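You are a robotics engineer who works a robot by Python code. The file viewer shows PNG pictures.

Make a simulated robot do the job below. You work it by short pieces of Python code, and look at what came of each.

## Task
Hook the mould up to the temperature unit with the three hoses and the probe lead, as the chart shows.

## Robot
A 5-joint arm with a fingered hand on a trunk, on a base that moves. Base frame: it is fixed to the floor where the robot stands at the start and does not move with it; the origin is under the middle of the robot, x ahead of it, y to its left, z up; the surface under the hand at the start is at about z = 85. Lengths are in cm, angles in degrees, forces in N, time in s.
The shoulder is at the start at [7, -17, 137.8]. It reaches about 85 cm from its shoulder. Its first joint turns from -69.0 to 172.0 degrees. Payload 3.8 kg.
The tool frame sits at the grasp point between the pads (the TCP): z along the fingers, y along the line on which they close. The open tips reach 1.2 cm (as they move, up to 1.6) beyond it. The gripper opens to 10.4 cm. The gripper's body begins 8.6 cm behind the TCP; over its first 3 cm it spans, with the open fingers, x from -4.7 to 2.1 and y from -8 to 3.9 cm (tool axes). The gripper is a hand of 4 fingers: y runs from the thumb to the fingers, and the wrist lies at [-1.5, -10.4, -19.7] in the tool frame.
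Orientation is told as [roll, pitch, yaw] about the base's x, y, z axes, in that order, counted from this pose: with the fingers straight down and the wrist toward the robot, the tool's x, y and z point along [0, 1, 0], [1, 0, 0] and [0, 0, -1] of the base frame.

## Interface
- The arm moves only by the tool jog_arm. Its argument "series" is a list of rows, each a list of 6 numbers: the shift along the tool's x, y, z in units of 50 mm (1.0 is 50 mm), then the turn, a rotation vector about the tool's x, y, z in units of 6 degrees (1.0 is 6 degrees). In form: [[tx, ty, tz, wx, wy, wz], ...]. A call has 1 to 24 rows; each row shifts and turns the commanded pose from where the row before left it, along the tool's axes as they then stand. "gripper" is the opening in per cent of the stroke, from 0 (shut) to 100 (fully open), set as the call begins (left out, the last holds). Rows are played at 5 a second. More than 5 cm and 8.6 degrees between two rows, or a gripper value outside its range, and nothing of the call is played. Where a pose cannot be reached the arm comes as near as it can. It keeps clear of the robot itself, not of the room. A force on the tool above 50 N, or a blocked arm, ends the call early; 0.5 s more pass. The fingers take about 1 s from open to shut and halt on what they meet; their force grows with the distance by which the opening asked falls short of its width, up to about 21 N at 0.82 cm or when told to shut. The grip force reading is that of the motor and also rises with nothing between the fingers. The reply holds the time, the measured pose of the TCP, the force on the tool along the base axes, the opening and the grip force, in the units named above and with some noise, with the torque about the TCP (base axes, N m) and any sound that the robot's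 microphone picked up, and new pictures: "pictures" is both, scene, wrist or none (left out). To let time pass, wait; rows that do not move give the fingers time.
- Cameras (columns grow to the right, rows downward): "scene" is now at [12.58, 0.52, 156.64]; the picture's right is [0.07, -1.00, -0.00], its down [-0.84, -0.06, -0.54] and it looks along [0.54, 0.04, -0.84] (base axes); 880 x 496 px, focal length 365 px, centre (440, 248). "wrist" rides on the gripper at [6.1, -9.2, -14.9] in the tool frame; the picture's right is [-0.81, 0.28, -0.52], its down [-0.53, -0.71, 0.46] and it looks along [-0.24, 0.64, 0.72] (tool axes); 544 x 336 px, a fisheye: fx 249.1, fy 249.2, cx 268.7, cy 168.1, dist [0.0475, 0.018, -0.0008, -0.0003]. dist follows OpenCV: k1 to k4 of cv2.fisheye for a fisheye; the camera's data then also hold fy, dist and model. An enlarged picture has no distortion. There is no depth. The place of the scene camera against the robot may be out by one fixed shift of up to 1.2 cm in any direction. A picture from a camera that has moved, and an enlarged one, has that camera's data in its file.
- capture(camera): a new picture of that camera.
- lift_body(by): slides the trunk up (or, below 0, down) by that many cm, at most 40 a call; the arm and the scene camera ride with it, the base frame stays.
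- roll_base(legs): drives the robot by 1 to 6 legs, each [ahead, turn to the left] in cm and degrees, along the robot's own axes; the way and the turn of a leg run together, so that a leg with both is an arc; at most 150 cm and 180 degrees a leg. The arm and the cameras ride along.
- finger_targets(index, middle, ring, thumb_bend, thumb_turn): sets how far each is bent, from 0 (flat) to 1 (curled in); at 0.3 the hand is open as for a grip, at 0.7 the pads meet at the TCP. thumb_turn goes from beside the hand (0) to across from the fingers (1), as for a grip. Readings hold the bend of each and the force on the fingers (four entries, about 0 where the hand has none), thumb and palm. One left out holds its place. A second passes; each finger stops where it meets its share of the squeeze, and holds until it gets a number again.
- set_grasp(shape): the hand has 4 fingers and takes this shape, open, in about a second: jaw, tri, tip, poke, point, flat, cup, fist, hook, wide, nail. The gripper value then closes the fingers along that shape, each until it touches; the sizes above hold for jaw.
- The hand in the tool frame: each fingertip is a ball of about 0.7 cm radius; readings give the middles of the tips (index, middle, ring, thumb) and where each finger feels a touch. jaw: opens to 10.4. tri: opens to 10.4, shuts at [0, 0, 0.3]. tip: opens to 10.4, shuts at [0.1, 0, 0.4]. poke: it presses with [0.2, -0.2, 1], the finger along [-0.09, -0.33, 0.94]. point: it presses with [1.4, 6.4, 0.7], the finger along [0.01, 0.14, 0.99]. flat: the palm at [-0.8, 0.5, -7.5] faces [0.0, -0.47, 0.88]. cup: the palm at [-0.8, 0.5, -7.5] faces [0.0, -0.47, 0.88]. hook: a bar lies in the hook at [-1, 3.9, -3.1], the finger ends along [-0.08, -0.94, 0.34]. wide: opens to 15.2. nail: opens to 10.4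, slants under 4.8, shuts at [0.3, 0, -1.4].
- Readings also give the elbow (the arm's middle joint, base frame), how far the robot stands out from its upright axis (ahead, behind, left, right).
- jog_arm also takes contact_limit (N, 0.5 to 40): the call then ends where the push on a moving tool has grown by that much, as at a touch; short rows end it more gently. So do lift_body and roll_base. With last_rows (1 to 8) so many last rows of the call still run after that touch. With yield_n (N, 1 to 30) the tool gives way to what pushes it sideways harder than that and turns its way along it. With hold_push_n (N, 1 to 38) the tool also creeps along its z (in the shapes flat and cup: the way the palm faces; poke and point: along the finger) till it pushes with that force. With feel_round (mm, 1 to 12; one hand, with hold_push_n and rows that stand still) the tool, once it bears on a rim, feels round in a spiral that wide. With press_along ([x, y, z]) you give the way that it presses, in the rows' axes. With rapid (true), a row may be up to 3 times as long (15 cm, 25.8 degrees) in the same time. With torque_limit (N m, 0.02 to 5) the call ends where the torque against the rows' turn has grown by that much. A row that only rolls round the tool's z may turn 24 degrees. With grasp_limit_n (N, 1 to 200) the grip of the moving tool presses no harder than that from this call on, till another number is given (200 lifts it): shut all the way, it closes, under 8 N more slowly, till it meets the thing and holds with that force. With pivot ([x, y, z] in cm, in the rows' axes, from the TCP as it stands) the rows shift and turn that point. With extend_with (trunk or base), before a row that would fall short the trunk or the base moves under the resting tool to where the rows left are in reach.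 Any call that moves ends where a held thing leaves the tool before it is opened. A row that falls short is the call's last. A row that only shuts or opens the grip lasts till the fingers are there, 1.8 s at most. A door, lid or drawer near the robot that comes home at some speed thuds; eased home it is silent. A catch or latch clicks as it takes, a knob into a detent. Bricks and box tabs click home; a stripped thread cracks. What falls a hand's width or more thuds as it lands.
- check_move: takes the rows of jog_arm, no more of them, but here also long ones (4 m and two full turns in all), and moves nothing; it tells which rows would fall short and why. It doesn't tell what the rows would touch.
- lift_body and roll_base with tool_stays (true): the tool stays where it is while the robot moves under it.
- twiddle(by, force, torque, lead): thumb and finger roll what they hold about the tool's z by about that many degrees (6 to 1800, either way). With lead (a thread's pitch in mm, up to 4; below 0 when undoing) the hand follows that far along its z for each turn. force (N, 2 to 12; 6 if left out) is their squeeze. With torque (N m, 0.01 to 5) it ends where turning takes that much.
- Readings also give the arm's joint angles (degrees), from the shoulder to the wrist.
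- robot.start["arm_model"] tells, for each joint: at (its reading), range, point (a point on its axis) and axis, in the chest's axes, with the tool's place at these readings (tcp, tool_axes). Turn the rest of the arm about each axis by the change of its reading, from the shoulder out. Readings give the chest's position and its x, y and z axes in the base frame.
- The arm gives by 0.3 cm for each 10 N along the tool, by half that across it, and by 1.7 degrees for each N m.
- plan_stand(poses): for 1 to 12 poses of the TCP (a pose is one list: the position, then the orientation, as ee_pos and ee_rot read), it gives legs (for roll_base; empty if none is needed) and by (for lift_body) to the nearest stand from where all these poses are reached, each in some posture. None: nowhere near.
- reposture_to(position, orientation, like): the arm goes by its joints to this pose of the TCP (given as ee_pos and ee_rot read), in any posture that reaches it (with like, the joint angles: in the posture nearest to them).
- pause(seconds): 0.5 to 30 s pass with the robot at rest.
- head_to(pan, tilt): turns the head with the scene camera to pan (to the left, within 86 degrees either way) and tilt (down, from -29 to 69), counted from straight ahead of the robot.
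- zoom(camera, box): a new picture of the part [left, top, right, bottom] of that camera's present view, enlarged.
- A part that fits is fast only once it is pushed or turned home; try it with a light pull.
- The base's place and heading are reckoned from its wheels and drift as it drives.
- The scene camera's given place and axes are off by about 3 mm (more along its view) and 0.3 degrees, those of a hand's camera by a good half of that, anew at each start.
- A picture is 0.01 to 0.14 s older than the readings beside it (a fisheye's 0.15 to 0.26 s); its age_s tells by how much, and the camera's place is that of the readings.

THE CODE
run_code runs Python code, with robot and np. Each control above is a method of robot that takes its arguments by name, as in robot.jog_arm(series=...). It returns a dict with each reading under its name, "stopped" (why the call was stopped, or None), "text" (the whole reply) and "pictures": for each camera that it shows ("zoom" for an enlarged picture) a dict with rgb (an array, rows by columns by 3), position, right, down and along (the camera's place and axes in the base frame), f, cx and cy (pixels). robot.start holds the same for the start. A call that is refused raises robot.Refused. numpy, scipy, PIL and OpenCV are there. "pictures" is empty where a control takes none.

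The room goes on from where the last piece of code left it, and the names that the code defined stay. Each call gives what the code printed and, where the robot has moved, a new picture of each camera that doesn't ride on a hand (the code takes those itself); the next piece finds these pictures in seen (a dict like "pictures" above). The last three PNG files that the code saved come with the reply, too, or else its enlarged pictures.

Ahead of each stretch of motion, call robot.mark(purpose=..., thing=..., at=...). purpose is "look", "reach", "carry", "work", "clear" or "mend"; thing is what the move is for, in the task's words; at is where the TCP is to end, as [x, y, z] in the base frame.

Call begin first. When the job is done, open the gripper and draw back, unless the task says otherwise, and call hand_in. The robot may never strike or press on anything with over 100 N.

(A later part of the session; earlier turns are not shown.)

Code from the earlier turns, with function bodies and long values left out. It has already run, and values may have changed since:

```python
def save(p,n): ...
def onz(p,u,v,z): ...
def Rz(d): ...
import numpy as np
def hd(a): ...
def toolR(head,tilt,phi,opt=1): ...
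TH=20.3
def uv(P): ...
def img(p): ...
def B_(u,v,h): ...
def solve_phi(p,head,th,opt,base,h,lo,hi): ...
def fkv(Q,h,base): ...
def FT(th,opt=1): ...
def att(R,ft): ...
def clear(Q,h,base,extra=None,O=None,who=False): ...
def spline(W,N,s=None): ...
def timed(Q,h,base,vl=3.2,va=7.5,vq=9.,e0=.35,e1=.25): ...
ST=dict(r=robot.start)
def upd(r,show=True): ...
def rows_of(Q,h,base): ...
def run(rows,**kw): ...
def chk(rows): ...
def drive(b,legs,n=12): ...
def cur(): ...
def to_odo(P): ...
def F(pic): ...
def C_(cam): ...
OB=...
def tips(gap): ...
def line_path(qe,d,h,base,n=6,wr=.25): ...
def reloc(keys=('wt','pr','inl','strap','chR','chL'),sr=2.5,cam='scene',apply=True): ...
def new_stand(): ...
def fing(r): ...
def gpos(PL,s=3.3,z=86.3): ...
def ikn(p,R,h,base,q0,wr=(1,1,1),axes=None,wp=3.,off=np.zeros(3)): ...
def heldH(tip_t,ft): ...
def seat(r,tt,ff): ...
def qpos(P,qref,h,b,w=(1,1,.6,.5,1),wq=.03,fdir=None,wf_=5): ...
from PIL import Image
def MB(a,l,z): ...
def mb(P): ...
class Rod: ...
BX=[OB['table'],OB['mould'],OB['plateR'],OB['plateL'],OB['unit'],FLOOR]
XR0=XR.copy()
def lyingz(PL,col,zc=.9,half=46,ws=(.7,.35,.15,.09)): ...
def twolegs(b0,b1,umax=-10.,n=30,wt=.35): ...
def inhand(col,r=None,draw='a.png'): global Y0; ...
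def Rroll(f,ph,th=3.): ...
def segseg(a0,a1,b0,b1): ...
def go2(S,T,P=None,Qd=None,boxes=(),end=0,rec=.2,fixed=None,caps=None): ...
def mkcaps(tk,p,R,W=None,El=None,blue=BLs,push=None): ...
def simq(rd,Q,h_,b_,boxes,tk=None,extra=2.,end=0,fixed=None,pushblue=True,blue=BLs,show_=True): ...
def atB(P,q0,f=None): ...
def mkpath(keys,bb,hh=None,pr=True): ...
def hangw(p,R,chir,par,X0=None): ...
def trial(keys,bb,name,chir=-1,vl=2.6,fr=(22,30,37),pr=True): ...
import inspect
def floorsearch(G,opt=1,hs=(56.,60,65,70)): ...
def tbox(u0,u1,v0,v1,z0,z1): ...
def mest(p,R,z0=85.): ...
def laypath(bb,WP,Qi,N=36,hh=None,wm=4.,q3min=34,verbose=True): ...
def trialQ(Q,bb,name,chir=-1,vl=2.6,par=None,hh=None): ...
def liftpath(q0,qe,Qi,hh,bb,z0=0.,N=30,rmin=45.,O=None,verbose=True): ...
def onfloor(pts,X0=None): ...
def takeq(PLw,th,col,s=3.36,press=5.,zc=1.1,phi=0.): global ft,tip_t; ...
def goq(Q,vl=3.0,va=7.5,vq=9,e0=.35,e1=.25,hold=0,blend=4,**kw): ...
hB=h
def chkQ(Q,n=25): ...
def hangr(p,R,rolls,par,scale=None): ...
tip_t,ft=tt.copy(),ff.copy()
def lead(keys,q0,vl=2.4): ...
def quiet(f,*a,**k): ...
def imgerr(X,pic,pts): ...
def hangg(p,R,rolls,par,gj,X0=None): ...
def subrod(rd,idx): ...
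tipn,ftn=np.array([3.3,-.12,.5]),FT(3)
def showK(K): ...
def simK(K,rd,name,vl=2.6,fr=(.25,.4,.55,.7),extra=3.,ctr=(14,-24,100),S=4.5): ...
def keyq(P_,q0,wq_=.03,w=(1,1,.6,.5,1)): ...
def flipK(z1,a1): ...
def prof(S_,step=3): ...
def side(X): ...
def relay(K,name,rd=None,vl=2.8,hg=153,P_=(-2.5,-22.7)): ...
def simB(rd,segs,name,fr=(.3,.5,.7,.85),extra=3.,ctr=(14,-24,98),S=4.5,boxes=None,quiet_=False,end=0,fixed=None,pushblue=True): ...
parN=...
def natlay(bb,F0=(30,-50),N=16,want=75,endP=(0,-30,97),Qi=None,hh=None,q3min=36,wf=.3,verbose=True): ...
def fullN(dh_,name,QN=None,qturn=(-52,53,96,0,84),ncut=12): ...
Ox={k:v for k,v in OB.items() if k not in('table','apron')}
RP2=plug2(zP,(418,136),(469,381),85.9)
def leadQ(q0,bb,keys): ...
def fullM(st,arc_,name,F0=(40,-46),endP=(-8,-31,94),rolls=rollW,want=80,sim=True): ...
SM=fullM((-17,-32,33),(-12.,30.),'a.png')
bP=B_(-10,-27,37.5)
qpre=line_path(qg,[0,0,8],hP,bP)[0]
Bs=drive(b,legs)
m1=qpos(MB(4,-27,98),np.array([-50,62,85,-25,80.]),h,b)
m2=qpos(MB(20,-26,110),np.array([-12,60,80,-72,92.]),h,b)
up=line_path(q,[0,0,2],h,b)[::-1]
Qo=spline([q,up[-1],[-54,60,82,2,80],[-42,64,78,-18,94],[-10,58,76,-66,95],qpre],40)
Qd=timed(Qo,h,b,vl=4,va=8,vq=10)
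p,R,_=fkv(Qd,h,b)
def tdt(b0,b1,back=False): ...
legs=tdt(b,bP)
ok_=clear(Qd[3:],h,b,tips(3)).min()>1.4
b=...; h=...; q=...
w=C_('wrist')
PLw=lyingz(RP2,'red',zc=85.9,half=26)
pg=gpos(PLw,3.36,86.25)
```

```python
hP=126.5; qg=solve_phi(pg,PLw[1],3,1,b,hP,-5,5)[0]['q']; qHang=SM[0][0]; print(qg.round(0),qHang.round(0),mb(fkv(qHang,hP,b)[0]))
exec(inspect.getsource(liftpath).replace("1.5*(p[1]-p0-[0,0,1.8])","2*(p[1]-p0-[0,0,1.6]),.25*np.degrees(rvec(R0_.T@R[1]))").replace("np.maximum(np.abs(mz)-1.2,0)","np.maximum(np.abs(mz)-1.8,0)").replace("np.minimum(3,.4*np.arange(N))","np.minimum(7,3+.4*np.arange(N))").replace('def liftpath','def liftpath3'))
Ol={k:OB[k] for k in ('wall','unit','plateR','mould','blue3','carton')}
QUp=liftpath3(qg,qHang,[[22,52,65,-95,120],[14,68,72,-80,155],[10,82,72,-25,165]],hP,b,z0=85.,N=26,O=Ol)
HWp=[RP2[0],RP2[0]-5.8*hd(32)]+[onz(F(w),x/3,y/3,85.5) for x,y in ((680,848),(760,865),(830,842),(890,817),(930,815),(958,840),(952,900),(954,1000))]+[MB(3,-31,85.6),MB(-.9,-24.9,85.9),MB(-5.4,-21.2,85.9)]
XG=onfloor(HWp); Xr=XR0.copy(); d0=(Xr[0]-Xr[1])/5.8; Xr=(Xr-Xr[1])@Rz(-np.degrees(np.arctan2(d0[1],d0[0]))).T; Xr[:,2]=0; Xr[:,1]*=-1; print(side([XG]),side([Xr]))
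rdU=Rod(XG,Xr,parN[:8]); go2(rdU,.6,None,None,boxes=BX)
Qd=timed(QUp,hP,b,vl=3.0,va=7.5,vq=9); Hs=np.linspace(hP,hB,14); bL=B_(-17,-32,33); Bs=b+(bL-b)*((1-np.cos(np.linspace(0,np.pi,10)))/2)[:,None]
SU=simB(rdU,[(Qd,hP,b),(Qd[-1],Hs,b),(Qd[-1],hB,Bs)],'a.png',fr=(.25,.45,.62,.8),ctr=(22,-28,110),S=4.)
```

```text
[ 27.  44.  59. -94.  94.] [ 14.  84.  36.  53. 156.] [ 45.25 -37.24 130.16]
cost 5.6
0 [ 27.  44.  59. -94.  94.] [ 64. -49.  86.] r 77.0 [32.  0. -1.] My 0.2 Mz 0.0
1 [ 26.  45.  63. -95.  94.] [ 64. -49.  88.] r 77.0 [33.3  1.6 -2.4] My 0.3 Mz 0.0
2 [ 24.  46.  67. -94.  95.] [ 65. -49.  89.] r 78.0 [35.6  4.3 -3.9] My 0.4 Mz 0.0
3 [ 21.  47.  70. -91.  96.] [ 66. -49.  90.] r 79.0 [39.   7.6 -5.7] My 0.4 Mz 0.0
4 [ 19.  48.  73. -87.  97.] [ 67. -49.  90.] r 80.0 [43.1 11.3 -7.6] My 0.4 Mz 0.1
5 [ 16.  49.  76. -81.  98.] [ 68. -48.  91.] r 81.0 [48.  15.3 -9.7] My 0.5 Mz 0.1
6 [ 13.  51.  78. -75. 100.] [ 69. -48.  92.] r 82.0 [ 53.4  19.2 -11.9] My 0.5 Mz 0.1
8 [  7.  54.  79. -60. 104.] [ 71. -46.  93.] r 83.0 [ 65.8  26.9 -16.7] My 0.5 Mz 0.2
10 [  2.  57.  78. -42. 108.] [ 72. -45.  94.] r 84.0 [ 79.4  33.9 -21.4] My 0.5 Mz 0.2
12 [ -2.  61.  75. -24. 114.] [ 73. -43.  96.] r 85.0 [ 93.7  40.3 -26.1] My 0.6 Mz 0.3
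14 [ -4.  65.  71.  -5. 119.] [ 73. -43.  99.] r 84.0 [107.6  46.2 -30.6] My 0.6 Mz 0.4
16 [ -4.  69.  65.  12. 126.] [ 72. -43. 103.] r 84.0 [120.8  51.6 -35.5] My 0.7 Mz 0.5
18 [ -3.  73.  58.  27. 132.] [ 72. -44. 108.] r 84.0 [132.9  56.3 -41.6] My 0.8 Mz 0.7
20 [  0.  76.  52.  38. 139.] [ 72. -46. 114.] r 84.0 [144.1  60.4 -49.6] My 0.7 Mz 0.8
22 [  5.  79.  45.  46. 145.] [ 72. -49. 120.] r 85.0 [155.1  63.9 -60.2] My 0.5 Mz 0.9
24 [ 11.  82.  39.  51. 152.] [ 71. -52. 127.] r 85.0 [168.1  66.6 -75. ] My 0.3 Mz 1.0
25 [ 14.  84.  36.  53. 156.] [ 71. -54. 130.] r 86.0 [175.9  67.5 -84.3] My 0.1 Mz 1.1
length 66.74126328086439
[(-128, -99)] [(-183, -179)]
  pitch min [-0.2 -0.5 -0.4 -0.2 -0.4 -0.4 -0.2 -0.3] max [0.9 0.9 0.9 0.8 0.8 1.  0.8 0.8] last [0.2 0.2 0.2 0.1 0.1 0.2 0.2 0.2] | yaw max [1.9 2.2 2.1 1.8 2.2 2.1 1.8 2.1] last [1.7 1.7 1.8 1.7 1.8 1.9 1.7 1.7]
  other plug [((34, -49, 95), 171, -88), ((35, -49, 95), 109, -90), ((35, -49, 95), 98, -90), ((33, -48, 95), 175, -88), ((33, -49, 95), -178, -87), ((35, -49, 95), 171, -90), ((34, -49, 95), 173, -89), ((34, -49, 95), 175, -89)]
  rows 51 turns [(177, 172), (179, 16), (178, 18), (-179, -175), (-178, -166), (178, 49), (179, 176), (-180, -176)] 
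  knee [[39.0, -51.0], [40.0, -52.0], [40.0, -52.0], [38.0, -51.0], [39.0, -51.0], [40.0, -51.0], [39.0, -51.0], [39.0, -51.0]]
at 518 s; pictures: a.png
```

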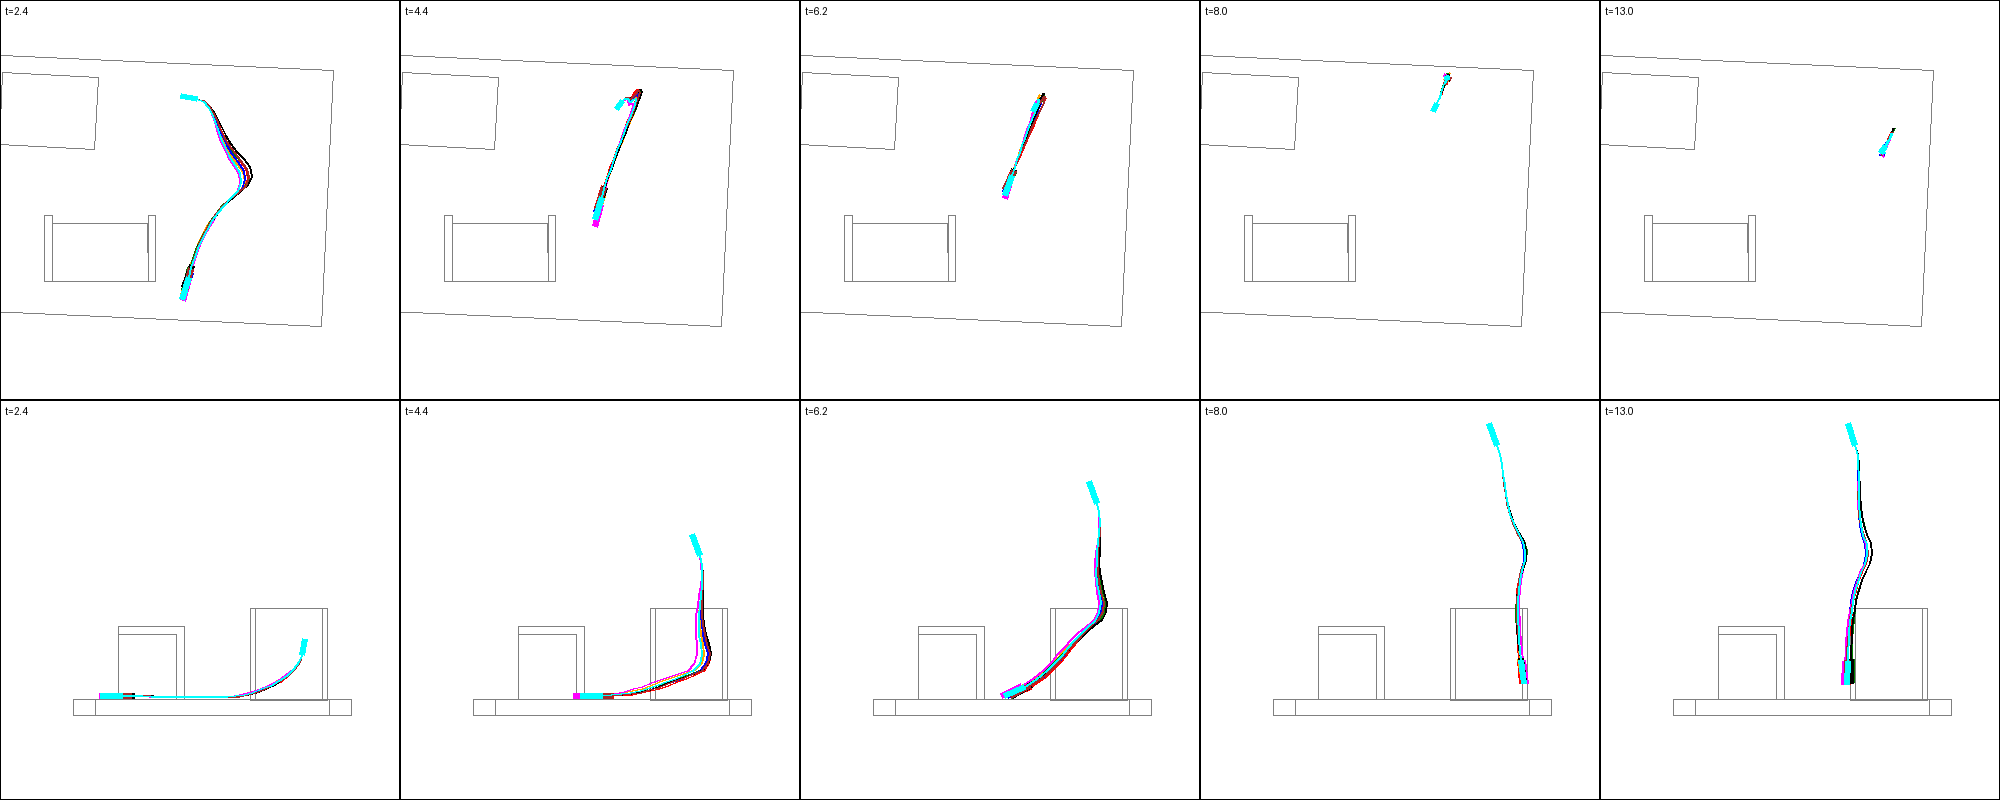

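```python
import inspect
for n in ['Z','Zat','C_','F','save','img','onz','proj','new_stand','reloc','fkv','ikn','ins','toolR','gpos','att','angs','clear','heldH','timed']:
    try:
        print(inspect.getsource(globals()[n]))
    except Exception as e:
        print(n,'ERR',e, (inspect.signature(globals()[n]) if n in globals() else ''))
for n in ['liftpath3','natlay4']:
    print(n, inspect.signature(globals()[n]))
sc=C_('scene'); save(sc,'a.png'); save(C_('wrist'),'b.png')
print(cur())
```

```text
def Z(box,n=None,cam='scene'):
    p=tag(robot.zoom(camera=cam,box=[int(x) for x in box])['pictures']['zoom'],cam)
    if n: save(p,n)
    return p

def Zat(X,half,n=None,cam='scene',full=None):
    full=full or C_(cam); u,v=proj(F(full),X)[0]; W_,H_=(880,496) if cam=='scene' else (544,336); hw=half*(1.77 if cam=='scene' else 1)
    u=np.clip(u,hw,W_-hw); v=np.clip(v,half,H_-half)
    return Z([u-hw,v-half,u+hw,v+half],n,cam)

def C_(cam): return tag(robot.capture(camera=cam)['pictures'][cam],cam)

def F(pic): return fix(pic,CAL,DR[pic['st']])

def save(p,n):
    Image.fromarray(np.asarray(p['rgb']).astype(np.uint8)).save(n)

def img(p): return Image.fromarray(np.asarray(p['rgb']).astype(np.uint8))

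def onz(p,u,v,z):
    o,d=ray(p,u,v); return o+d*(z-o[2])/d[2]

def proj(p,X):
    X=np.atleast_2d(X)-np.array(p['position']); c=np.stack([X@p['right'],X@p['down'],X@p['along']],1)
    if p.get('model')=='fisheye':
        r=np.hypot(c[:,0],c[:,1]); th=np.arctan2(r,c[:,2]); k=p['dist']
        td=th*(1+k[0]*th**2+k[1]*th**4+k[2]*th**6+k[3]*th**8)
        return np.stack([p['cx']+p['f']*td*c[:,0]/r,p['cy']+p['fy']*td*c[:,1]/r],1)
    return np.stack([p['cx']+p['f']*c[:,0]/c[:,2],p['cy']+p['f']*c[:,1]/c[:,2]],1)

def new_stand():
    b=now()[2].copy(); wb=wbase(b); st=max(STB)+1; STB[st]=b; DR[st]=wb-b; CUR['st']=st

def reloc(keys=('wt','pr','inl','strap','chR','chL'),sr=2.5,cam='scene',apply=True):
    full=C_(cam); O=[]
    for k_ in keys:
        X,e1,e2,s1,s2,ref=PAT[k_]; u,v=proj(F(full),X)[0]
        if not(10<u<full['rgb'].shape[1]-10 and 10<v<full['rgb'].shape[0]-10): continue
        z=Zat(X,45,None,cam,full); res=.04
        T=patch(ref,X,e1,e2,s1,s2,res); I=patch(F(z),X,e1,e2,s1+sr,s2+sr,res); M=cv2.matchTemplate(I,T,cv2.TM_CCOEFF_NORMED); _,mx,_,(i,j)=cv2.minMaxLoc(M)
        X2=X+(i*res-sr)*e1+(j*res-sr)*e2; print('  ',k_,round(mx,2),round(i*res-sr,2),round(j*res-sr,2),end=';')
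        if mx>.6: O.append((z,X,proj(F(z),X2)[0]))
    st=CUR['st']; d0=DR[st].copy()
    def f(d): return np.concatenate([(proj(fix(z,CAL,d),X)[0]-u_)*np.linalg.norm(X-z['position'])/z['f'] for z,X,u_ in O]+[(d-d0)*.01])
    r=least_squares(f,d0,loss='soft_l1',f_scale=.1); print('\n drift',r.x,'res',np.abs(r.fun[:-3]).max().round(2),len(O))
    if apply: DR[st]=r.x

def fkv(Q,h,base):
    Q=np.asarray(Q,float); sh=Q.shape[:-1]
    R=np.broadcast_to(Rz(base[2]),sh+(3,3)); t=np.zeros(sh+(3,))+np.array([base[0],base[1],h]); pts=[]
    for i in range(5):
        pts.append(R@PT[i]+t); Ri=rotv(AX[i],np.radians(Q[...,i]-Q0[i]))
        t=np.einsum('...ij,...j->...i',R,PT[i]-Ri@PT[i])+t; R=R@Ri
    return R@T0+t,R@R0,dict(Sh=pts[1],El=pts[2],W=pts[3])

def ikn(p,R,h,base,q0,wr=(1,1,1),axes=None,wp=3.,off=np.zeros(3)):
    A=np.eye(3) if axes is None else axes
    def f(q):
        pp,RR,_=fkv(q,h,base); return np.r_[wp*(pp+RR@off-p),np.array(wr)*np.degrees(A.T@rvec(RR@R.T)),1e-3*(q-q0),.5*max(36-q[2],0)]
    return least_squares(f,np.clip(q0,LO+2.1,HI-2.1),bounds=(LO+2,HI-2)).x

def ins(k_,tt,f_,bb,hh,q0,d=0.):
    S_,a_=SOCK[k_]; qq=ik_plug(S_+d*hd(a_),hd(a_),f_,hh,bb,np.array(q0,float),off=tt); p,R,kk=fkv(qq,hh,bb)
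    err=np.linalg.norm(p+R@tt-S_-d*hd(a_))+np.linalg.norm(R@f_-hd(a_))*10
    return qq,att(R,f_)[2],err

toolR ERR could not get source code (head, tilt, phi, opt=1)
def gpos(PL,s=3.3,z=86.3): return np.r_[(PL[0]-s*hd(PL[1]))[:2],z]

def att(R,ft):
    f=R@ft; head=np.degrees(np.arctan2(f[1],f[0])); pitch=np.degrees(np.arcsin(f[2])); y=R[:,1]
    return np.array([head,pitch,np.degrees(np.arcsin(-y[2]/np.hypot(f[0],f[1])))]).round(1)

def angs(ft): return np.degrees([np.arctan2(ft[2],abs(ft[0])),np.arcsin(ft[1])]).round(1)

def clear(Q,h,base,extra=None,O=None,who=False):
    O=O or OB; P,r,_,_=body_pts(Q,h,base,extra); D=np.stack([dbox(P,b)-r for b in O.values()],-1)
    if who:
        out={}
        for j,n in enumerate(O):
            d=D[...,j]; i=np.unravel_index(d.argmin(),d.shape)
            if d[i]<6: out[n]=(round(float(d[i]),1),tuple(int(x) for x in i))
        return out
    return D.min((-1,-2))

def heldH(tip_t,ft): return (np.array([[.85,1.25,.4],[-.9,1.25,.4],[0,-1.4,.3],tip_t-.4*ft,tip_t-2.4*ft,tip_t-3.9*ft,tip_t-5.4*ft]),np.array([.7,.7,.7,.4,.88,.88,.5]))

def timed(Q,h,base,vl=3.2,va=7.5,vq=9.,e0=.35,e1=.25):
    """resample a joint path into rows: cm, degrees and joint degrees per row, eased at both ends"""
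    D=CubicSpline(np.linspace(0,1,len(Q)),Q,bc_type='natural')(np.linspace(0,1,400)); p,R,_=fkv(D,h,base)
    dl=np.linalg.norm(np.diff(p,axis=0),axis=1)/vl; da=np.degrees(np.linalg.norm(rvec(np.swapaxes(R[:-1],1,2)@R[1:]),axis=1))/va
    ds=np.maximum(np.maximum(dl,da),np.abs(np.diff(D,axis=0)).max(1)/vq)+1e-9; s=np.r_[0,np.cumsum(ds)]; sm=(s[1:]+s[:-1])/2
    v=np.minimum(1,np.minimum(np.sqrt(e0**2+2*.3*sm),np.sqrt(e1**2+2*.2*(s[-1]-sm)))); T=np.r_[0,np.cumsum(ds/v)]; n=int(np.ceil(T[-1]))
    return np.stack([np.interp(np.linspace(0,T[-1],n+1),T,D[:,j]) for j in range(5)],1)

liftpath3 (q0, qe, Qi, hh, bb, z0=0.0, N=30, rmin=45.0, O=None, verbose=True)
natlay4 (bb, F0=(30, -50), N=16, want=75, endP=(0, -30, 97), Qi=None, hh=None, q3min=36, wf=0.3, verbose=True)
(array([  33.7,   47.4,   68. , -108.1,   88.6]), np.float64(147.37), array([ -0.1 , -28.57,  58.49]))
at 518 s; pictures: a.png, b.png
```

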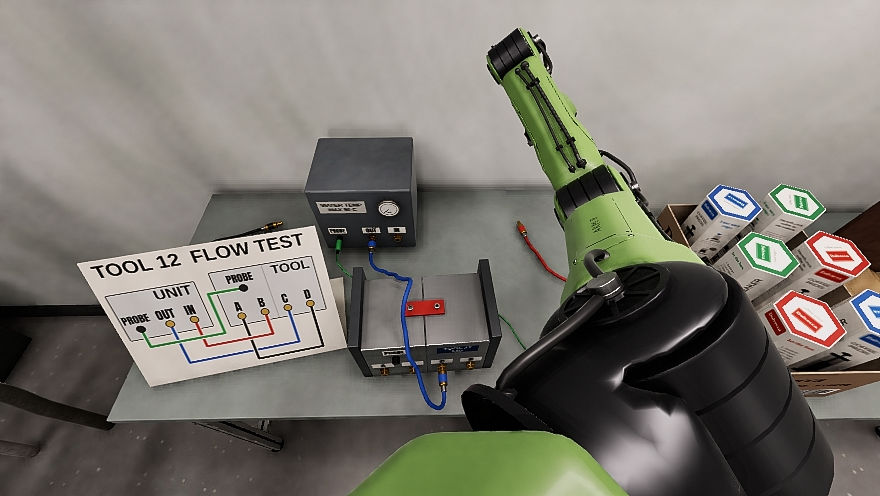

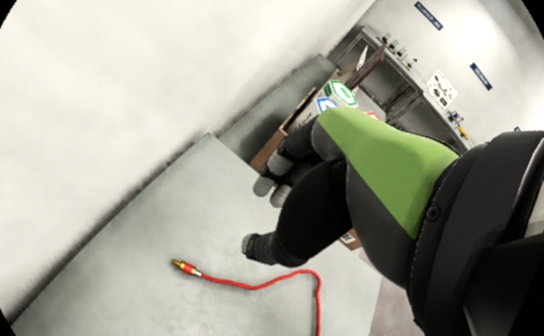

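```python
q,h,b=cur()
print(fkv(q,hP,b)[0], clear(q,hP,b,tips(3),who=True))
pe=gpos(PLw,3.36,86.1); qg=ikn(pe,toolR(PLw[1],2.8,-1,1),hP,b,q); p,R,_=fkv(qg,hP,b); print(qg.round(1),p-pe,att(R,FT(2.8)),clear(qg,hP,b,tips(3),who=True))
print(att(fkv(q,h,b)[1],FT(2.8)))
print(list(OB.keys()), list(Ol.keys()))
print(ST['r']['finger_gap'],ST['r']['fingertips'])
```

```text
[ 76.86 -22.48  96.03] {'plateR': (5.6, (25,))}
[ 27.4  43.8  58.8 -93.8  93.7] [-0.02 -0.02  0.01] [32.1  0.1 -0.9] {'table': (-0.1, (17,)), 'plateR': (3.6, (23,)), 'apron': (3.0, (17,))}
[31.2 -0.1 -0.9]
['table', 'mould', 'strap', 'plateL', 'plateR', 'unit', 'gauge', 'chart', 'foot', 'strut', 'wall', 'carton', 'pUP', 'sOUT', 'sIN', 'sA', 'sB', 'sC', 'sD', 'sMP', 'pC', 'pOUT', 'blue1', 'blue2', 'legL', 'legR', 'apron', 'blue3'] ['wall', 'unit', 'plateR', 'mould', 'blue3', 'carton']
3.08 [[0.86, 2.16, 0.39], [-0.79, 2.24, 0.4], [-2.52, -0.67, -5.63], [0.0, -2.32, 0.35]]
at 518 s; pictures: none, as the robot has not moved
```

```python
robot.mark(purpose='reach',thing='red hose',at=[float(x) for x in pe])
r=upd(robot.lift_body(by=float(hP-h)))
q,h,b=cur()
p0=fkv(q,h,b)[0]
qa=ikn(pe+[0,0,3.2],toolR(PLw[1],2.8,-1,1),h,b,q)
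r=goq(spline([q,(q+qa)/2,qa],9),vl=2.2,hold=2)
PL2=lyingz(PLw,'red',zc=85.9); print(PL2,PLw)
```

```text
t 520.6 stop None pos [76.04, -12.94, 96.03] rot [2.7, -0.9, -52.5] F [0.7, 1.1, -0.1] gap 3.08 gf 0.1 q [  33.6   47.4   68.  -108.    88.7] base [  0.15 -27.3   64.7 ] h 126.63
t 522.5 stop None pos [76.22, -14.05, 89.23] rot [2.4, -1.2, -52.0] F [-0.5, -0.5, 0.4] gap 3.08 gf 0.0 q [ 28.8  45.1  61.8 -98.5  92.2] base [  0.17 -27.3   64.7 ] h 126.62
    ['mean force: [0.13, 0.05, -0.29]', "joints allow a turn about the tool's z of: [0.0, 0.0]"]
  edges {'sil': 40, 'band': 41, 'tip': 5} med res 0.004 cm sd depth 0.049
plug [ 79.86 -22.04  85.94] 31.9 0.008 cam-fk [ 0.11  0.14 -0.02] in tool [3.14 0.09 3.3 ]
(array([ 79.75, -22.18,  85.96]), np.float64(31.902897895133584)) (array([ 79.69, -22.02,  86.14]), np.float64(32.027767140665745))
at 522 s; pictures: scene, a.png
```

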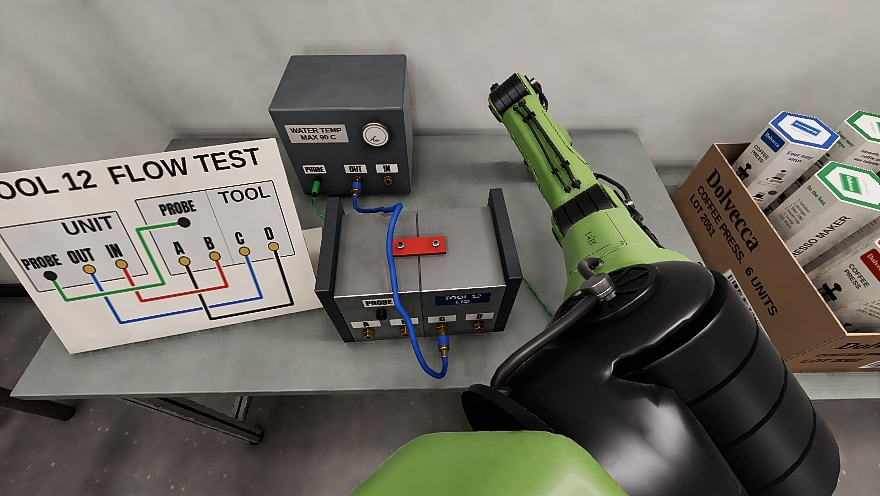

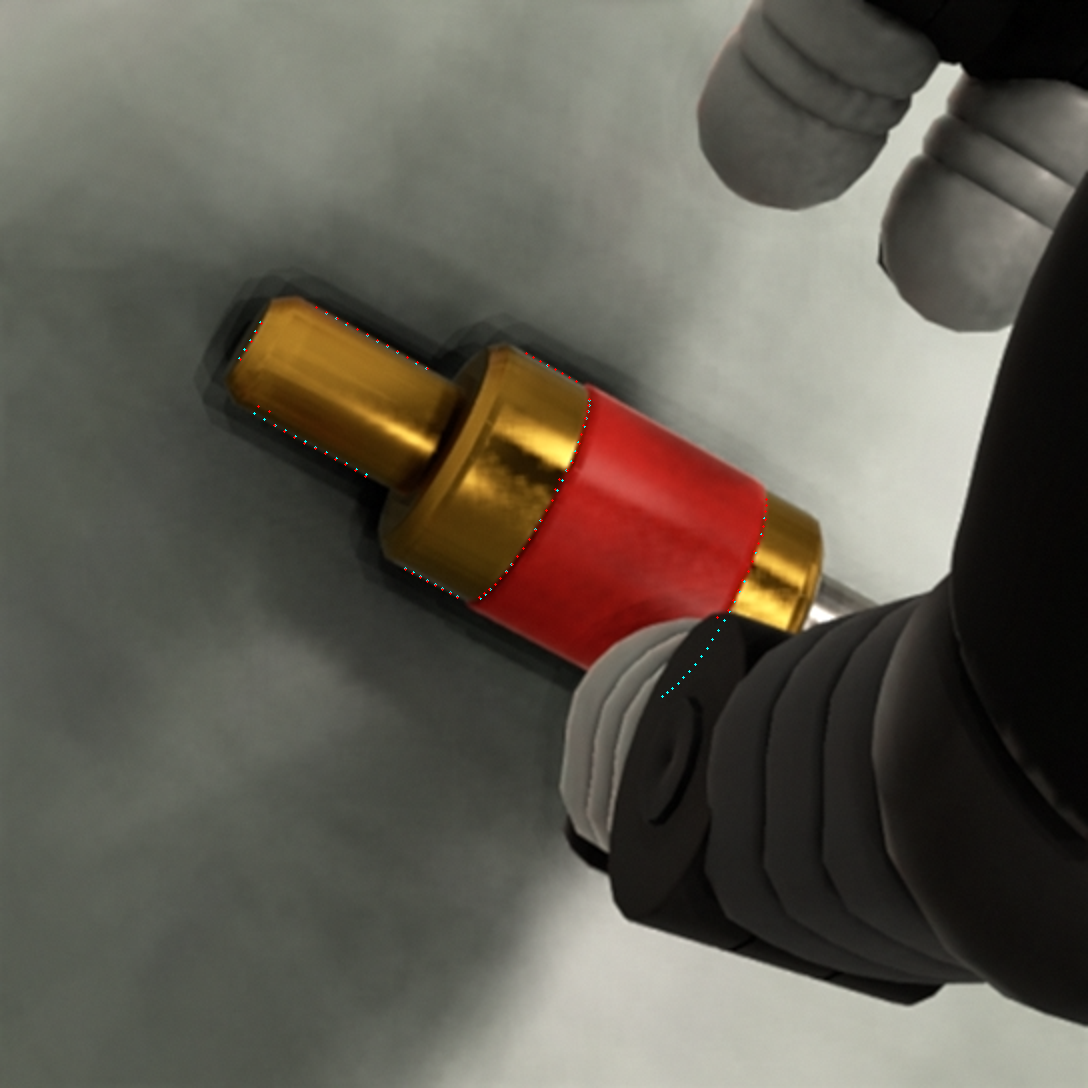

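```python
PLw=PL2
dn=takeq(PLw,2.8,'red',s=3.36,press=3,zc=86.1,phi=-1)
```

```text
qg [ 28.  44.  58. -94.  94.] [32.   0.1 -0.8] z0 3.0206308888829057
t 524.6 stop None pos [76.09, -14.19, 86.23] rot [3.1, -0.9, -51.4] F [0.1, 0.1, 3.5] gap 3.08 gf 0.2 q [ 27.3  43.9  58.9 -93.5  93.7] base [  0.14 -27.3   64.7 ] h 126.62
    ['touch: [-, [-1.31, 2.07, 1.2], -, [0.42, -2.82, 1.23]]', "joints allow a turn about the tool's z of: [0.0, 0.0]"]
   tips [[0.86, 2.16, 0.39], [-0.88, 2.2, 0.36], [-2.52, -0.67, -5.63], [0.0, -2.32, 0.35]] ff [0.1, 1.4, 0.1, 0.0, 0.9, 0.0] bend [0.58, 0.58, 0.95, 0.58, 1.0]
t 525.8 stop None pos [76.24, -14.1, 86.25] rot [3.0, -0.8, -51.5] F [-1.3, 0.6, 2.7] gap 3.12 gf 0.0 q [ 27.4  43.8  58.7 -93.4  93.6] base [  0.11 -27.31  64.7 ] h 126.62
    ['mean force: [-0.34, 0.17, 3.16]', 'touch: [-, -, -, [0.34, -2.79, 1.2]]', "joints allow a turn about the tool's z of: [0.0, 0.0]"]
   tips [[0.86, 2.16, 0.39], [-0.9, 2.24, 0.35], [-2.52, -0.67, -5.63], [0.1, -2.29, 0.3]] ff [0.0, 0.0, 0.0, 0.1, 3.0, 0.0] bend [0.58, 0.58, 0.95, 0.58, 1.0]
  edges {'sil': 40, 'band': 52, 'tip': 5} med res 0.005 cm sd depth 0.025
plug in tool [3.34 0.15 0.49] [3.1 0.4] z 85.84973805311132 att [32.  -0.1 -0.8]
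  seat: tip z minus axis z (index, middle, thumb) [ 0.04  0.09 -0.01] distance [2.03 2.12 2.42] s [2.47 4.22 3.26]
at 526 s; pictures: scene, b.png
```

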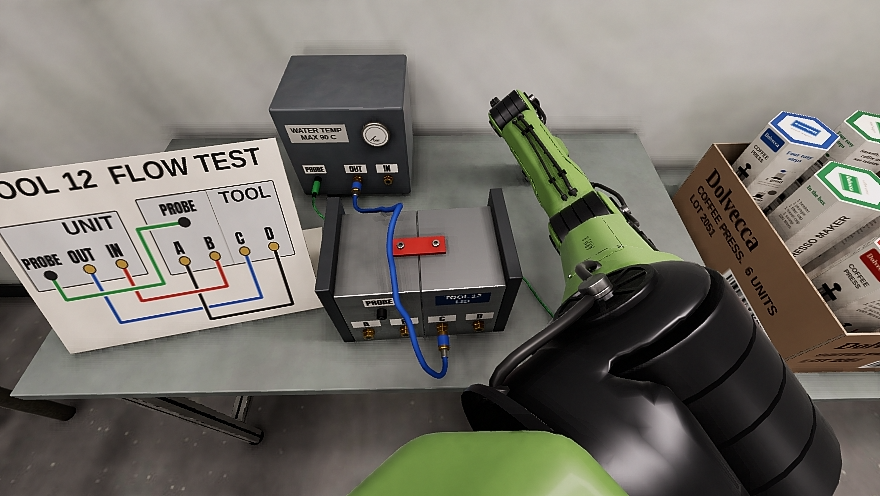

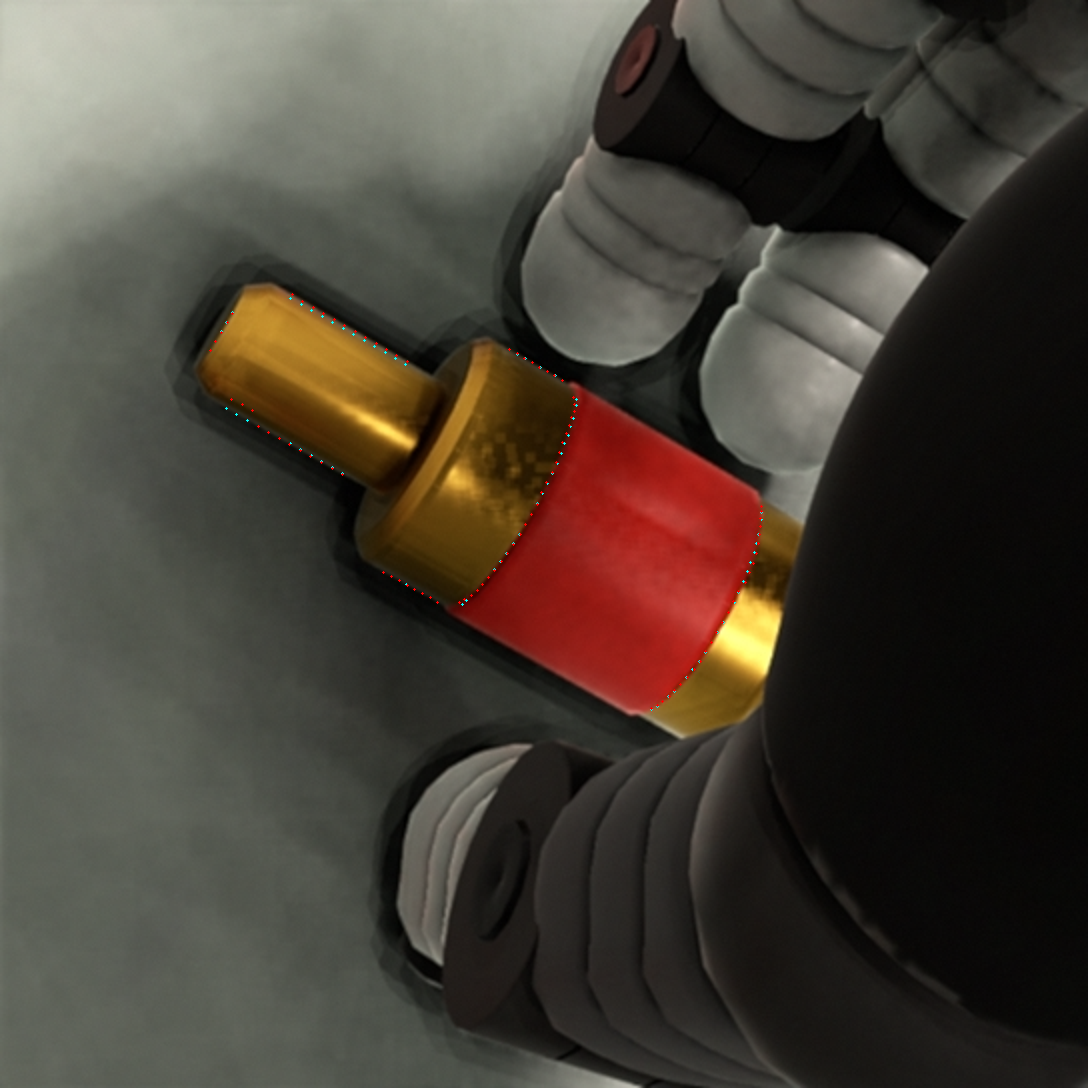

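```python
r=upd(robot.jog_arm(series=[[0]*6]*7,gripper=0,grasp_limit_n=200,hold_push_n=3,press_along=dn)); fing(r)
tip_t=tip_t-[0,.15,0]
tt,ff=inhand('red',r); seat(r,tt,ff)
```

```text
t 527.8 stop None pos [76.21, -14.15, 86.23] rot [3.0, -0.8, -51.6] F [-0.4, -0.5, 2.0] gap 1.17 gf 21.2 q [ 27.3  43.8  58.8 -93.4  93.7] base [  0.11 -27.31  64.69] h 126.62
    ['mean force: [-0.47, 0.11, 2.75]', 'touch: [[0.81, 0.89, 0.46], [-0.76, 0.94, 0.32], -, [-0.01, -1.04, 0.43]]', "joints allow a turn about the tool's z of: [0.0, 0.0]"]
   tips [[0.82, 1.29, 0.37], [-0.75, 1.25, 0.42], [-2.54, -0.67, -6.26], [0.05, -1.45, 0.32]] ff [9.3, 10.9, 0.0, 0.1, 22.5, 0.0] bend [0.66, 0.66, 1.0, 0.66, 1.0]
  edges {'sil': 40, 'band': 37, 'tip': 5} med res 0.002 cm sd depth 0.031
  in hand [ 3.33 -0.13  0.32] [ 2.2 -1.5] was [3.34 0.   0.49] [3.1 0.4] {'rp': 0.448, 'rb': 0.888}
   pinch [ 0.04 -0.04  0.19]
  seat: tip z minus axis z (index, middle, thumb) [0.15 0.26 0.12] distance [1.36 1.3  1.41] s [2.55 4.11 3.25]
at 528 s; pictures: scene, a.png
```

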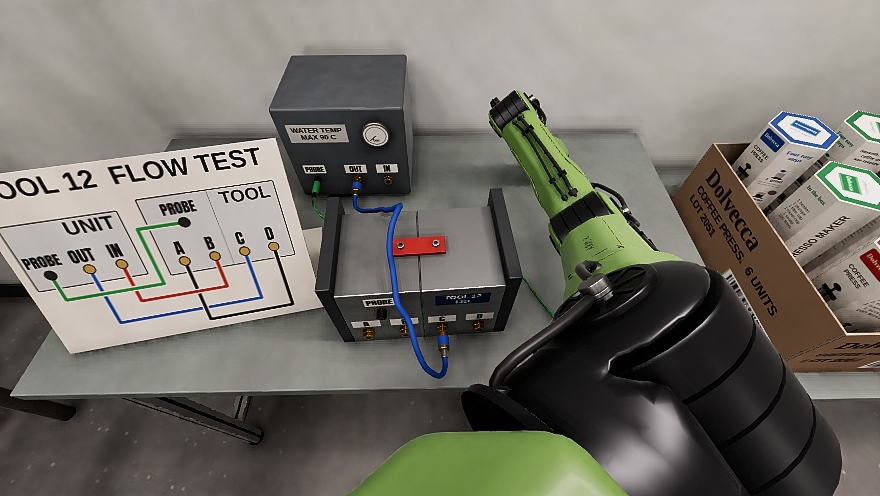

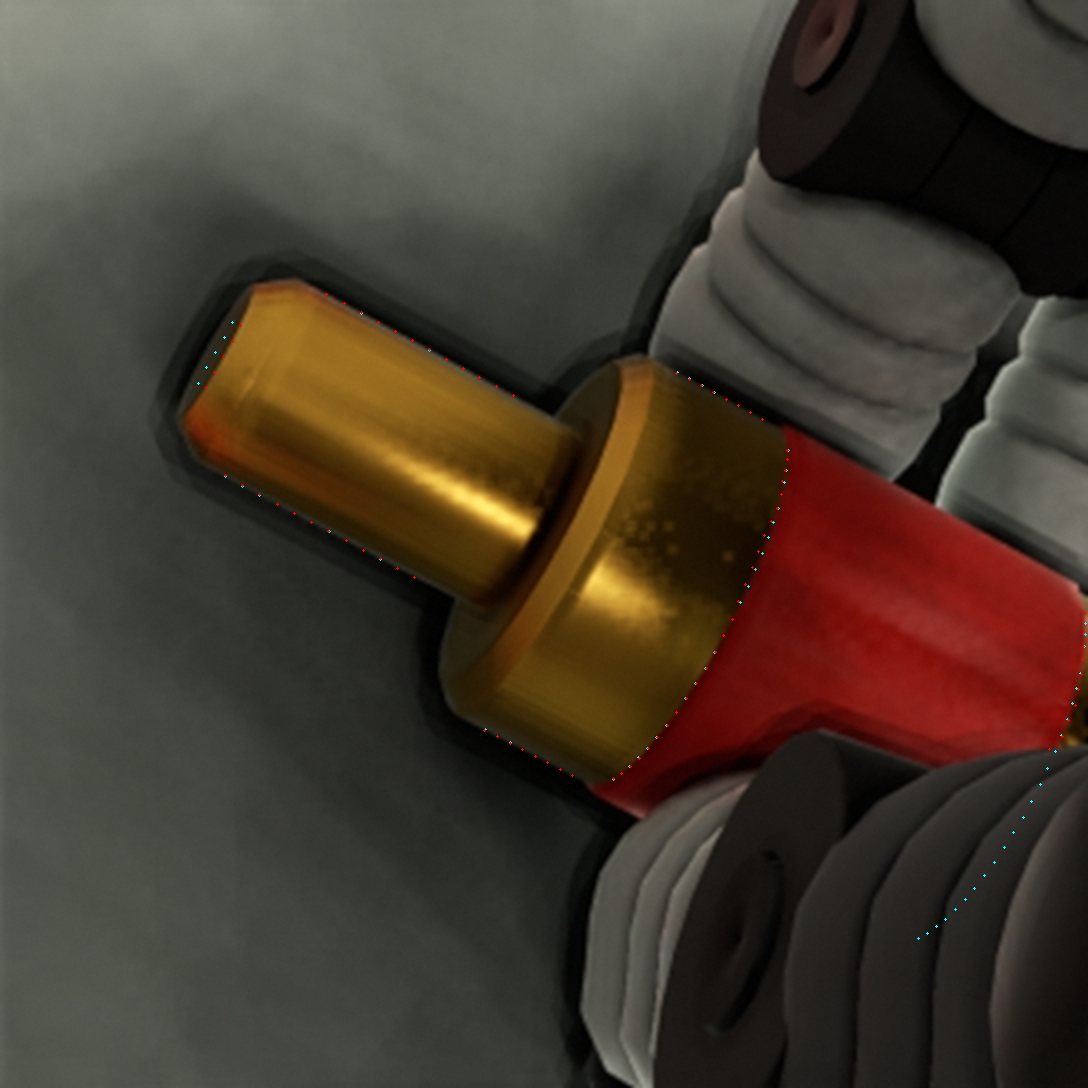

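```python
print(tipn,ftn)
tip_t,ft=tt.copy(),ff.copy(); tipn,ftn=tt.copy(),ff.copy()
q,h,b=cur()
qHang=np.array([14,84,36,53,156.])
QUp=liftpath3(q,qHang,[[22,52,65,-95,120],[14,68,72,-80,155],[10,82,72,-25,165]],h,b,z0=85.,N=26,O=Ol)
for x in QUp[::2]:
    p,R,_=fkv(x,h,b); print(x.round(0),mb(p).round(0),uv(p).round(0),att(R,ftn),np.round(mest(p,R),1))
print(clear(QUp,h,b,heldH(tipn,ftn),who=True))
print(chkQ(QUp[1:]))
```

```text
[ 3.3  -0.12  0.5 ] [1.   0.   0.05]
cost 5.5
0 [ 27.  44.  59. -93.  94.] [ 64. -49.  86.] r 77.0 [33.9  0.8 -0.9] My 0.2 Mz 0.0
1 [ 26.  45.  63. -94.  94.] [ 64. -49.  88.] r 77.0 [35.2  2.4 -2.3] My 0.3 Mz 0.0
2 [ 24.  46.  67. -93.  95.] [ 65. -49.  89.] r 78.0 [37.5  5.  -3.8] My 0.3 Mz 0.0
3 [ 21.  47.  70. -91.  95.] [ 66. -49.  90.] r 79.0 [40.8  8.3 -5.6] My 0.4 Mz 0.0
4 [ 19.  48.  73. -86.  97.] [ 67. -49.  90.] r 80.0 [44.9 11.9 -7.5] My 0.4 Mz 0.1
5 [ 16.  49.  75. -81.  98.] [ 68. -48.  91.] r 81.0 [49.8 15.8 -9.6] My 0.5 Mz 0.1
6 [ 13.  51.  77. -75.  99.] [ 69. -48.  92.] r 82.0 [ 55.3  19.8 -11.8] My 0.5 Mz 0.1
8 [  8.  54.  79. -59. 103.] [ 71. -46.  93.] r 83.0 [ 67.7  27.4 -16.6] My 0.5 Mz 0.2
10 [  3.  57.  78. -42. 108.] [ 72. -45.  94.] r 84.0 [ 81.5  34.3 -21.4] My 0.5 Mz 0.2
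12 [ -1.  61.  75. -23. 113.] [ 73. -43.  96.] r 85.0 [ 96.   40.5 -26.2] My 0.6 Mz 0.3
14 [ -4.  65.  71.  -5. 119.] [ 73. -43.  99.] r 84.0 [110.3  46.2 -30.8] My 0.6 Mz 0.4
16 [ -4.  69.  65.  12. 125.] [ 72. -43. 103.] r 84.0 [123.8  51.4 -35.7] My 0.7 Mz 0.5
18 [ -2.  73.  59.  26. 132.] [ 72. -44. 108.] r 84.0 [136.2  55.9 -41.5] My 0.7 Mz 0.7
20 [  1.  76.  52.  38. 139.] [ 72. -46. 114.] r 84.0 [147.5  59.8 -48.7] My 0.7 Mz 0.9
22 [  5.  79.  45.  46. 145.] [ 72. -49. 120.] r 85.0 [158.7  63.  -57.6] My 0.5 Mz 1.0
24 [ 11.  83.  39.  51. 152.] [ 71. -52. 127.] r 85.0 [171.4  65.4 -67. ] My 0.2 Mz 1.1
25 [ 14.  84.  36.  53. 156.] [ 71. -54. 131.] r 86.0 [178.8  66.  -69.8] My 0.1 Mz 1.1
[ 27.  44.  59. -93.  94.] [ 38. -32.  86.] [ 64. -49.] [33.9  0.8 -0.9] [0.2 0. ]
[ 24.  46.  67. -93.  95.] [ 39. -32.  89.] [ 65. -49.] [37.5  5.  -3.8] [0.3 0. ]
[ 19.  48.  73. -86.  97.] [ 41. -31.  90.] [ 67. -49.] [44.9 11.9 -7.5] [0.4 0.1]
[ 13.  51.  77. -75.  99.] [ 43. -30.  92.] [ 69. -48.] [ 55.3  19.8 -11.8] [0.5 0.1]
[  8.  54.  79. -59. 103.] [ 45. -29.  93.] [ 71. -46.] [ 67.7  27.4 -16.6] [0.5 0.2]
[  3.  57.  78. -42. 108.] [ 47. -28.  94.] [ 72. -45.] [ 81.5  34.3 -21.4] [0.5 0.2]
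[ -1.  61.  75. -23. 113.] [ 48. -26.  96.] [ 73. -43.] [ 96.   40.5 -26.2] [0.6 0.3]
[ -4.  65.  71.  -5. 119.] [ 48. -25.  99.] [ 73. -43.] [110.3  46.2 -30.8] [0.6 0.4]
[ -4.  69.  65.  12. 125.] [ 47. -26. 103.] [ 72. -43.] [123.8  51.4 -35.7] [0.7 0.5]
[ -2.  73.  59.  26. 132.] [ 47. -27. 108.] [ 72. -44.] [136.2  55.9 -41.5] [0.7 0.7]
[  1.  76.  52.  38. 139.] [ 46. -29. 114.] [ 72. -46.] [147.5  59.8 -48.7] [0.7 0.9]
[  5.  79.  45.  46. 145.] [ 46. -32. 120.] [ 72. -49.] [158.7  63.  -57.6] [0.5 1. ]
[ 11.  83.  39.  51. 152.] [ 46. -35. 127.] [ 71. -52.] [171.4  65.4 -67. ] [0.2 1.1]
{'table': (-0.1, (0, 17)), 'plateR': (3.7, (0, 25)), 'apron': (3.0, (0, 17))}
ok
at 528 s; pictures: scene
```

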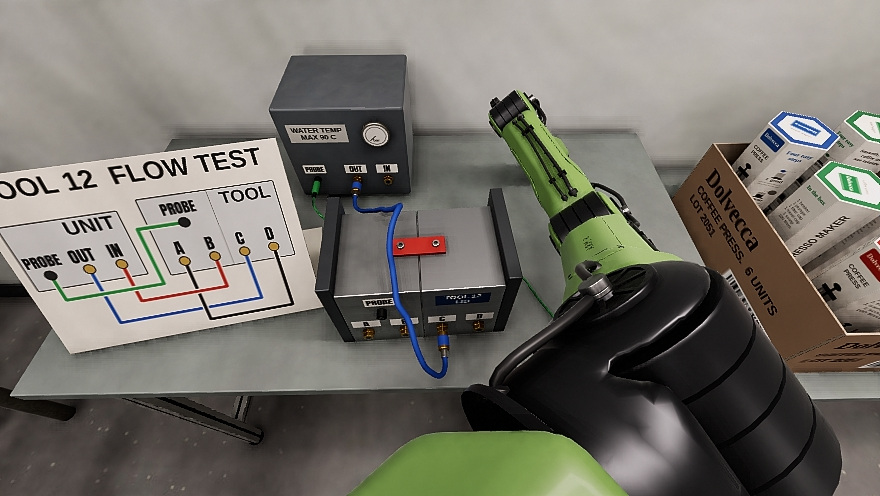

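```python
pH=fkv(qHang,hB,b)[0]
robot.mark(purpose='carry',thing='red hose',at=[float(x) for x in pH])
r=goq(QUp,vl=2.6,va=7.0,hold=2); fing(r)
save(C_('wrist'),'w.png')
tt,ff=inhand('red',r)
```

```text
t 531.2 stop None pos [81.04, -4.58, 103.14] rot [59.9, -21.3, 7.2] F [1.0, -0.5, -0.4] gap 1.11 gf 21.3 q [ -4.   68.9  65.2  10.8 125.1] base [  0.19 -27.31  64.7 ] h 126.62
    ['touch: [[0.9, 0.88, 0.37], [-0.76, 0.86, 0.39], -, [0.13, -0.96, 0.3]]', "joints allow a turn about the tool's z of: [0.0, -10.0]"]
t 534.9 stop None pos [85.05, -15.9, 130.4] rot [90.5, -22.5, 8.3] F [-0.5, -0.6, -0.9] gap 1.1 gf 20.7 q [ 13.9  84.   35.9  53.  155.8] base [  0.2 -27.3  64.7] h 126.62
    ['mean force: [-0.19, -0.05, -0.61]', 'touch: [[0.91, 0.86, 0.32], [-0.79, 0.88, 0.35], -, [0.03, -0.9, 0.29]]', "joints allow a turn about the tool's z of: [0.0, 0.0]"]
   tips [[0.9, 1.34, 0.43], [-0.75, 1.25, 0.42], [-2.52, -0.44, -6.63], [0.05, -1.45, 0.32]] ff [9.6, 9.9, 0.0, 0.0, 19.9, 0.0] bend [0.66, 0.65, 1.0, 0.66, 1.0]
  edges {'sil': 40, 'band': 37, 'tip': 5} med res 0.004 cm sd depth 0.030
  in hand [ 3.39 -0.24  0.12] [-1.4 -3.5] was [ 3.33 -0.13  0.32] [ 2.2 -1.5] {'rp': 0.434, 'rb': 0.89}
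   pinch [ 0.1  -0.03  0.2 ]
at 535 s; pictures: scene, w.png, a.png
```

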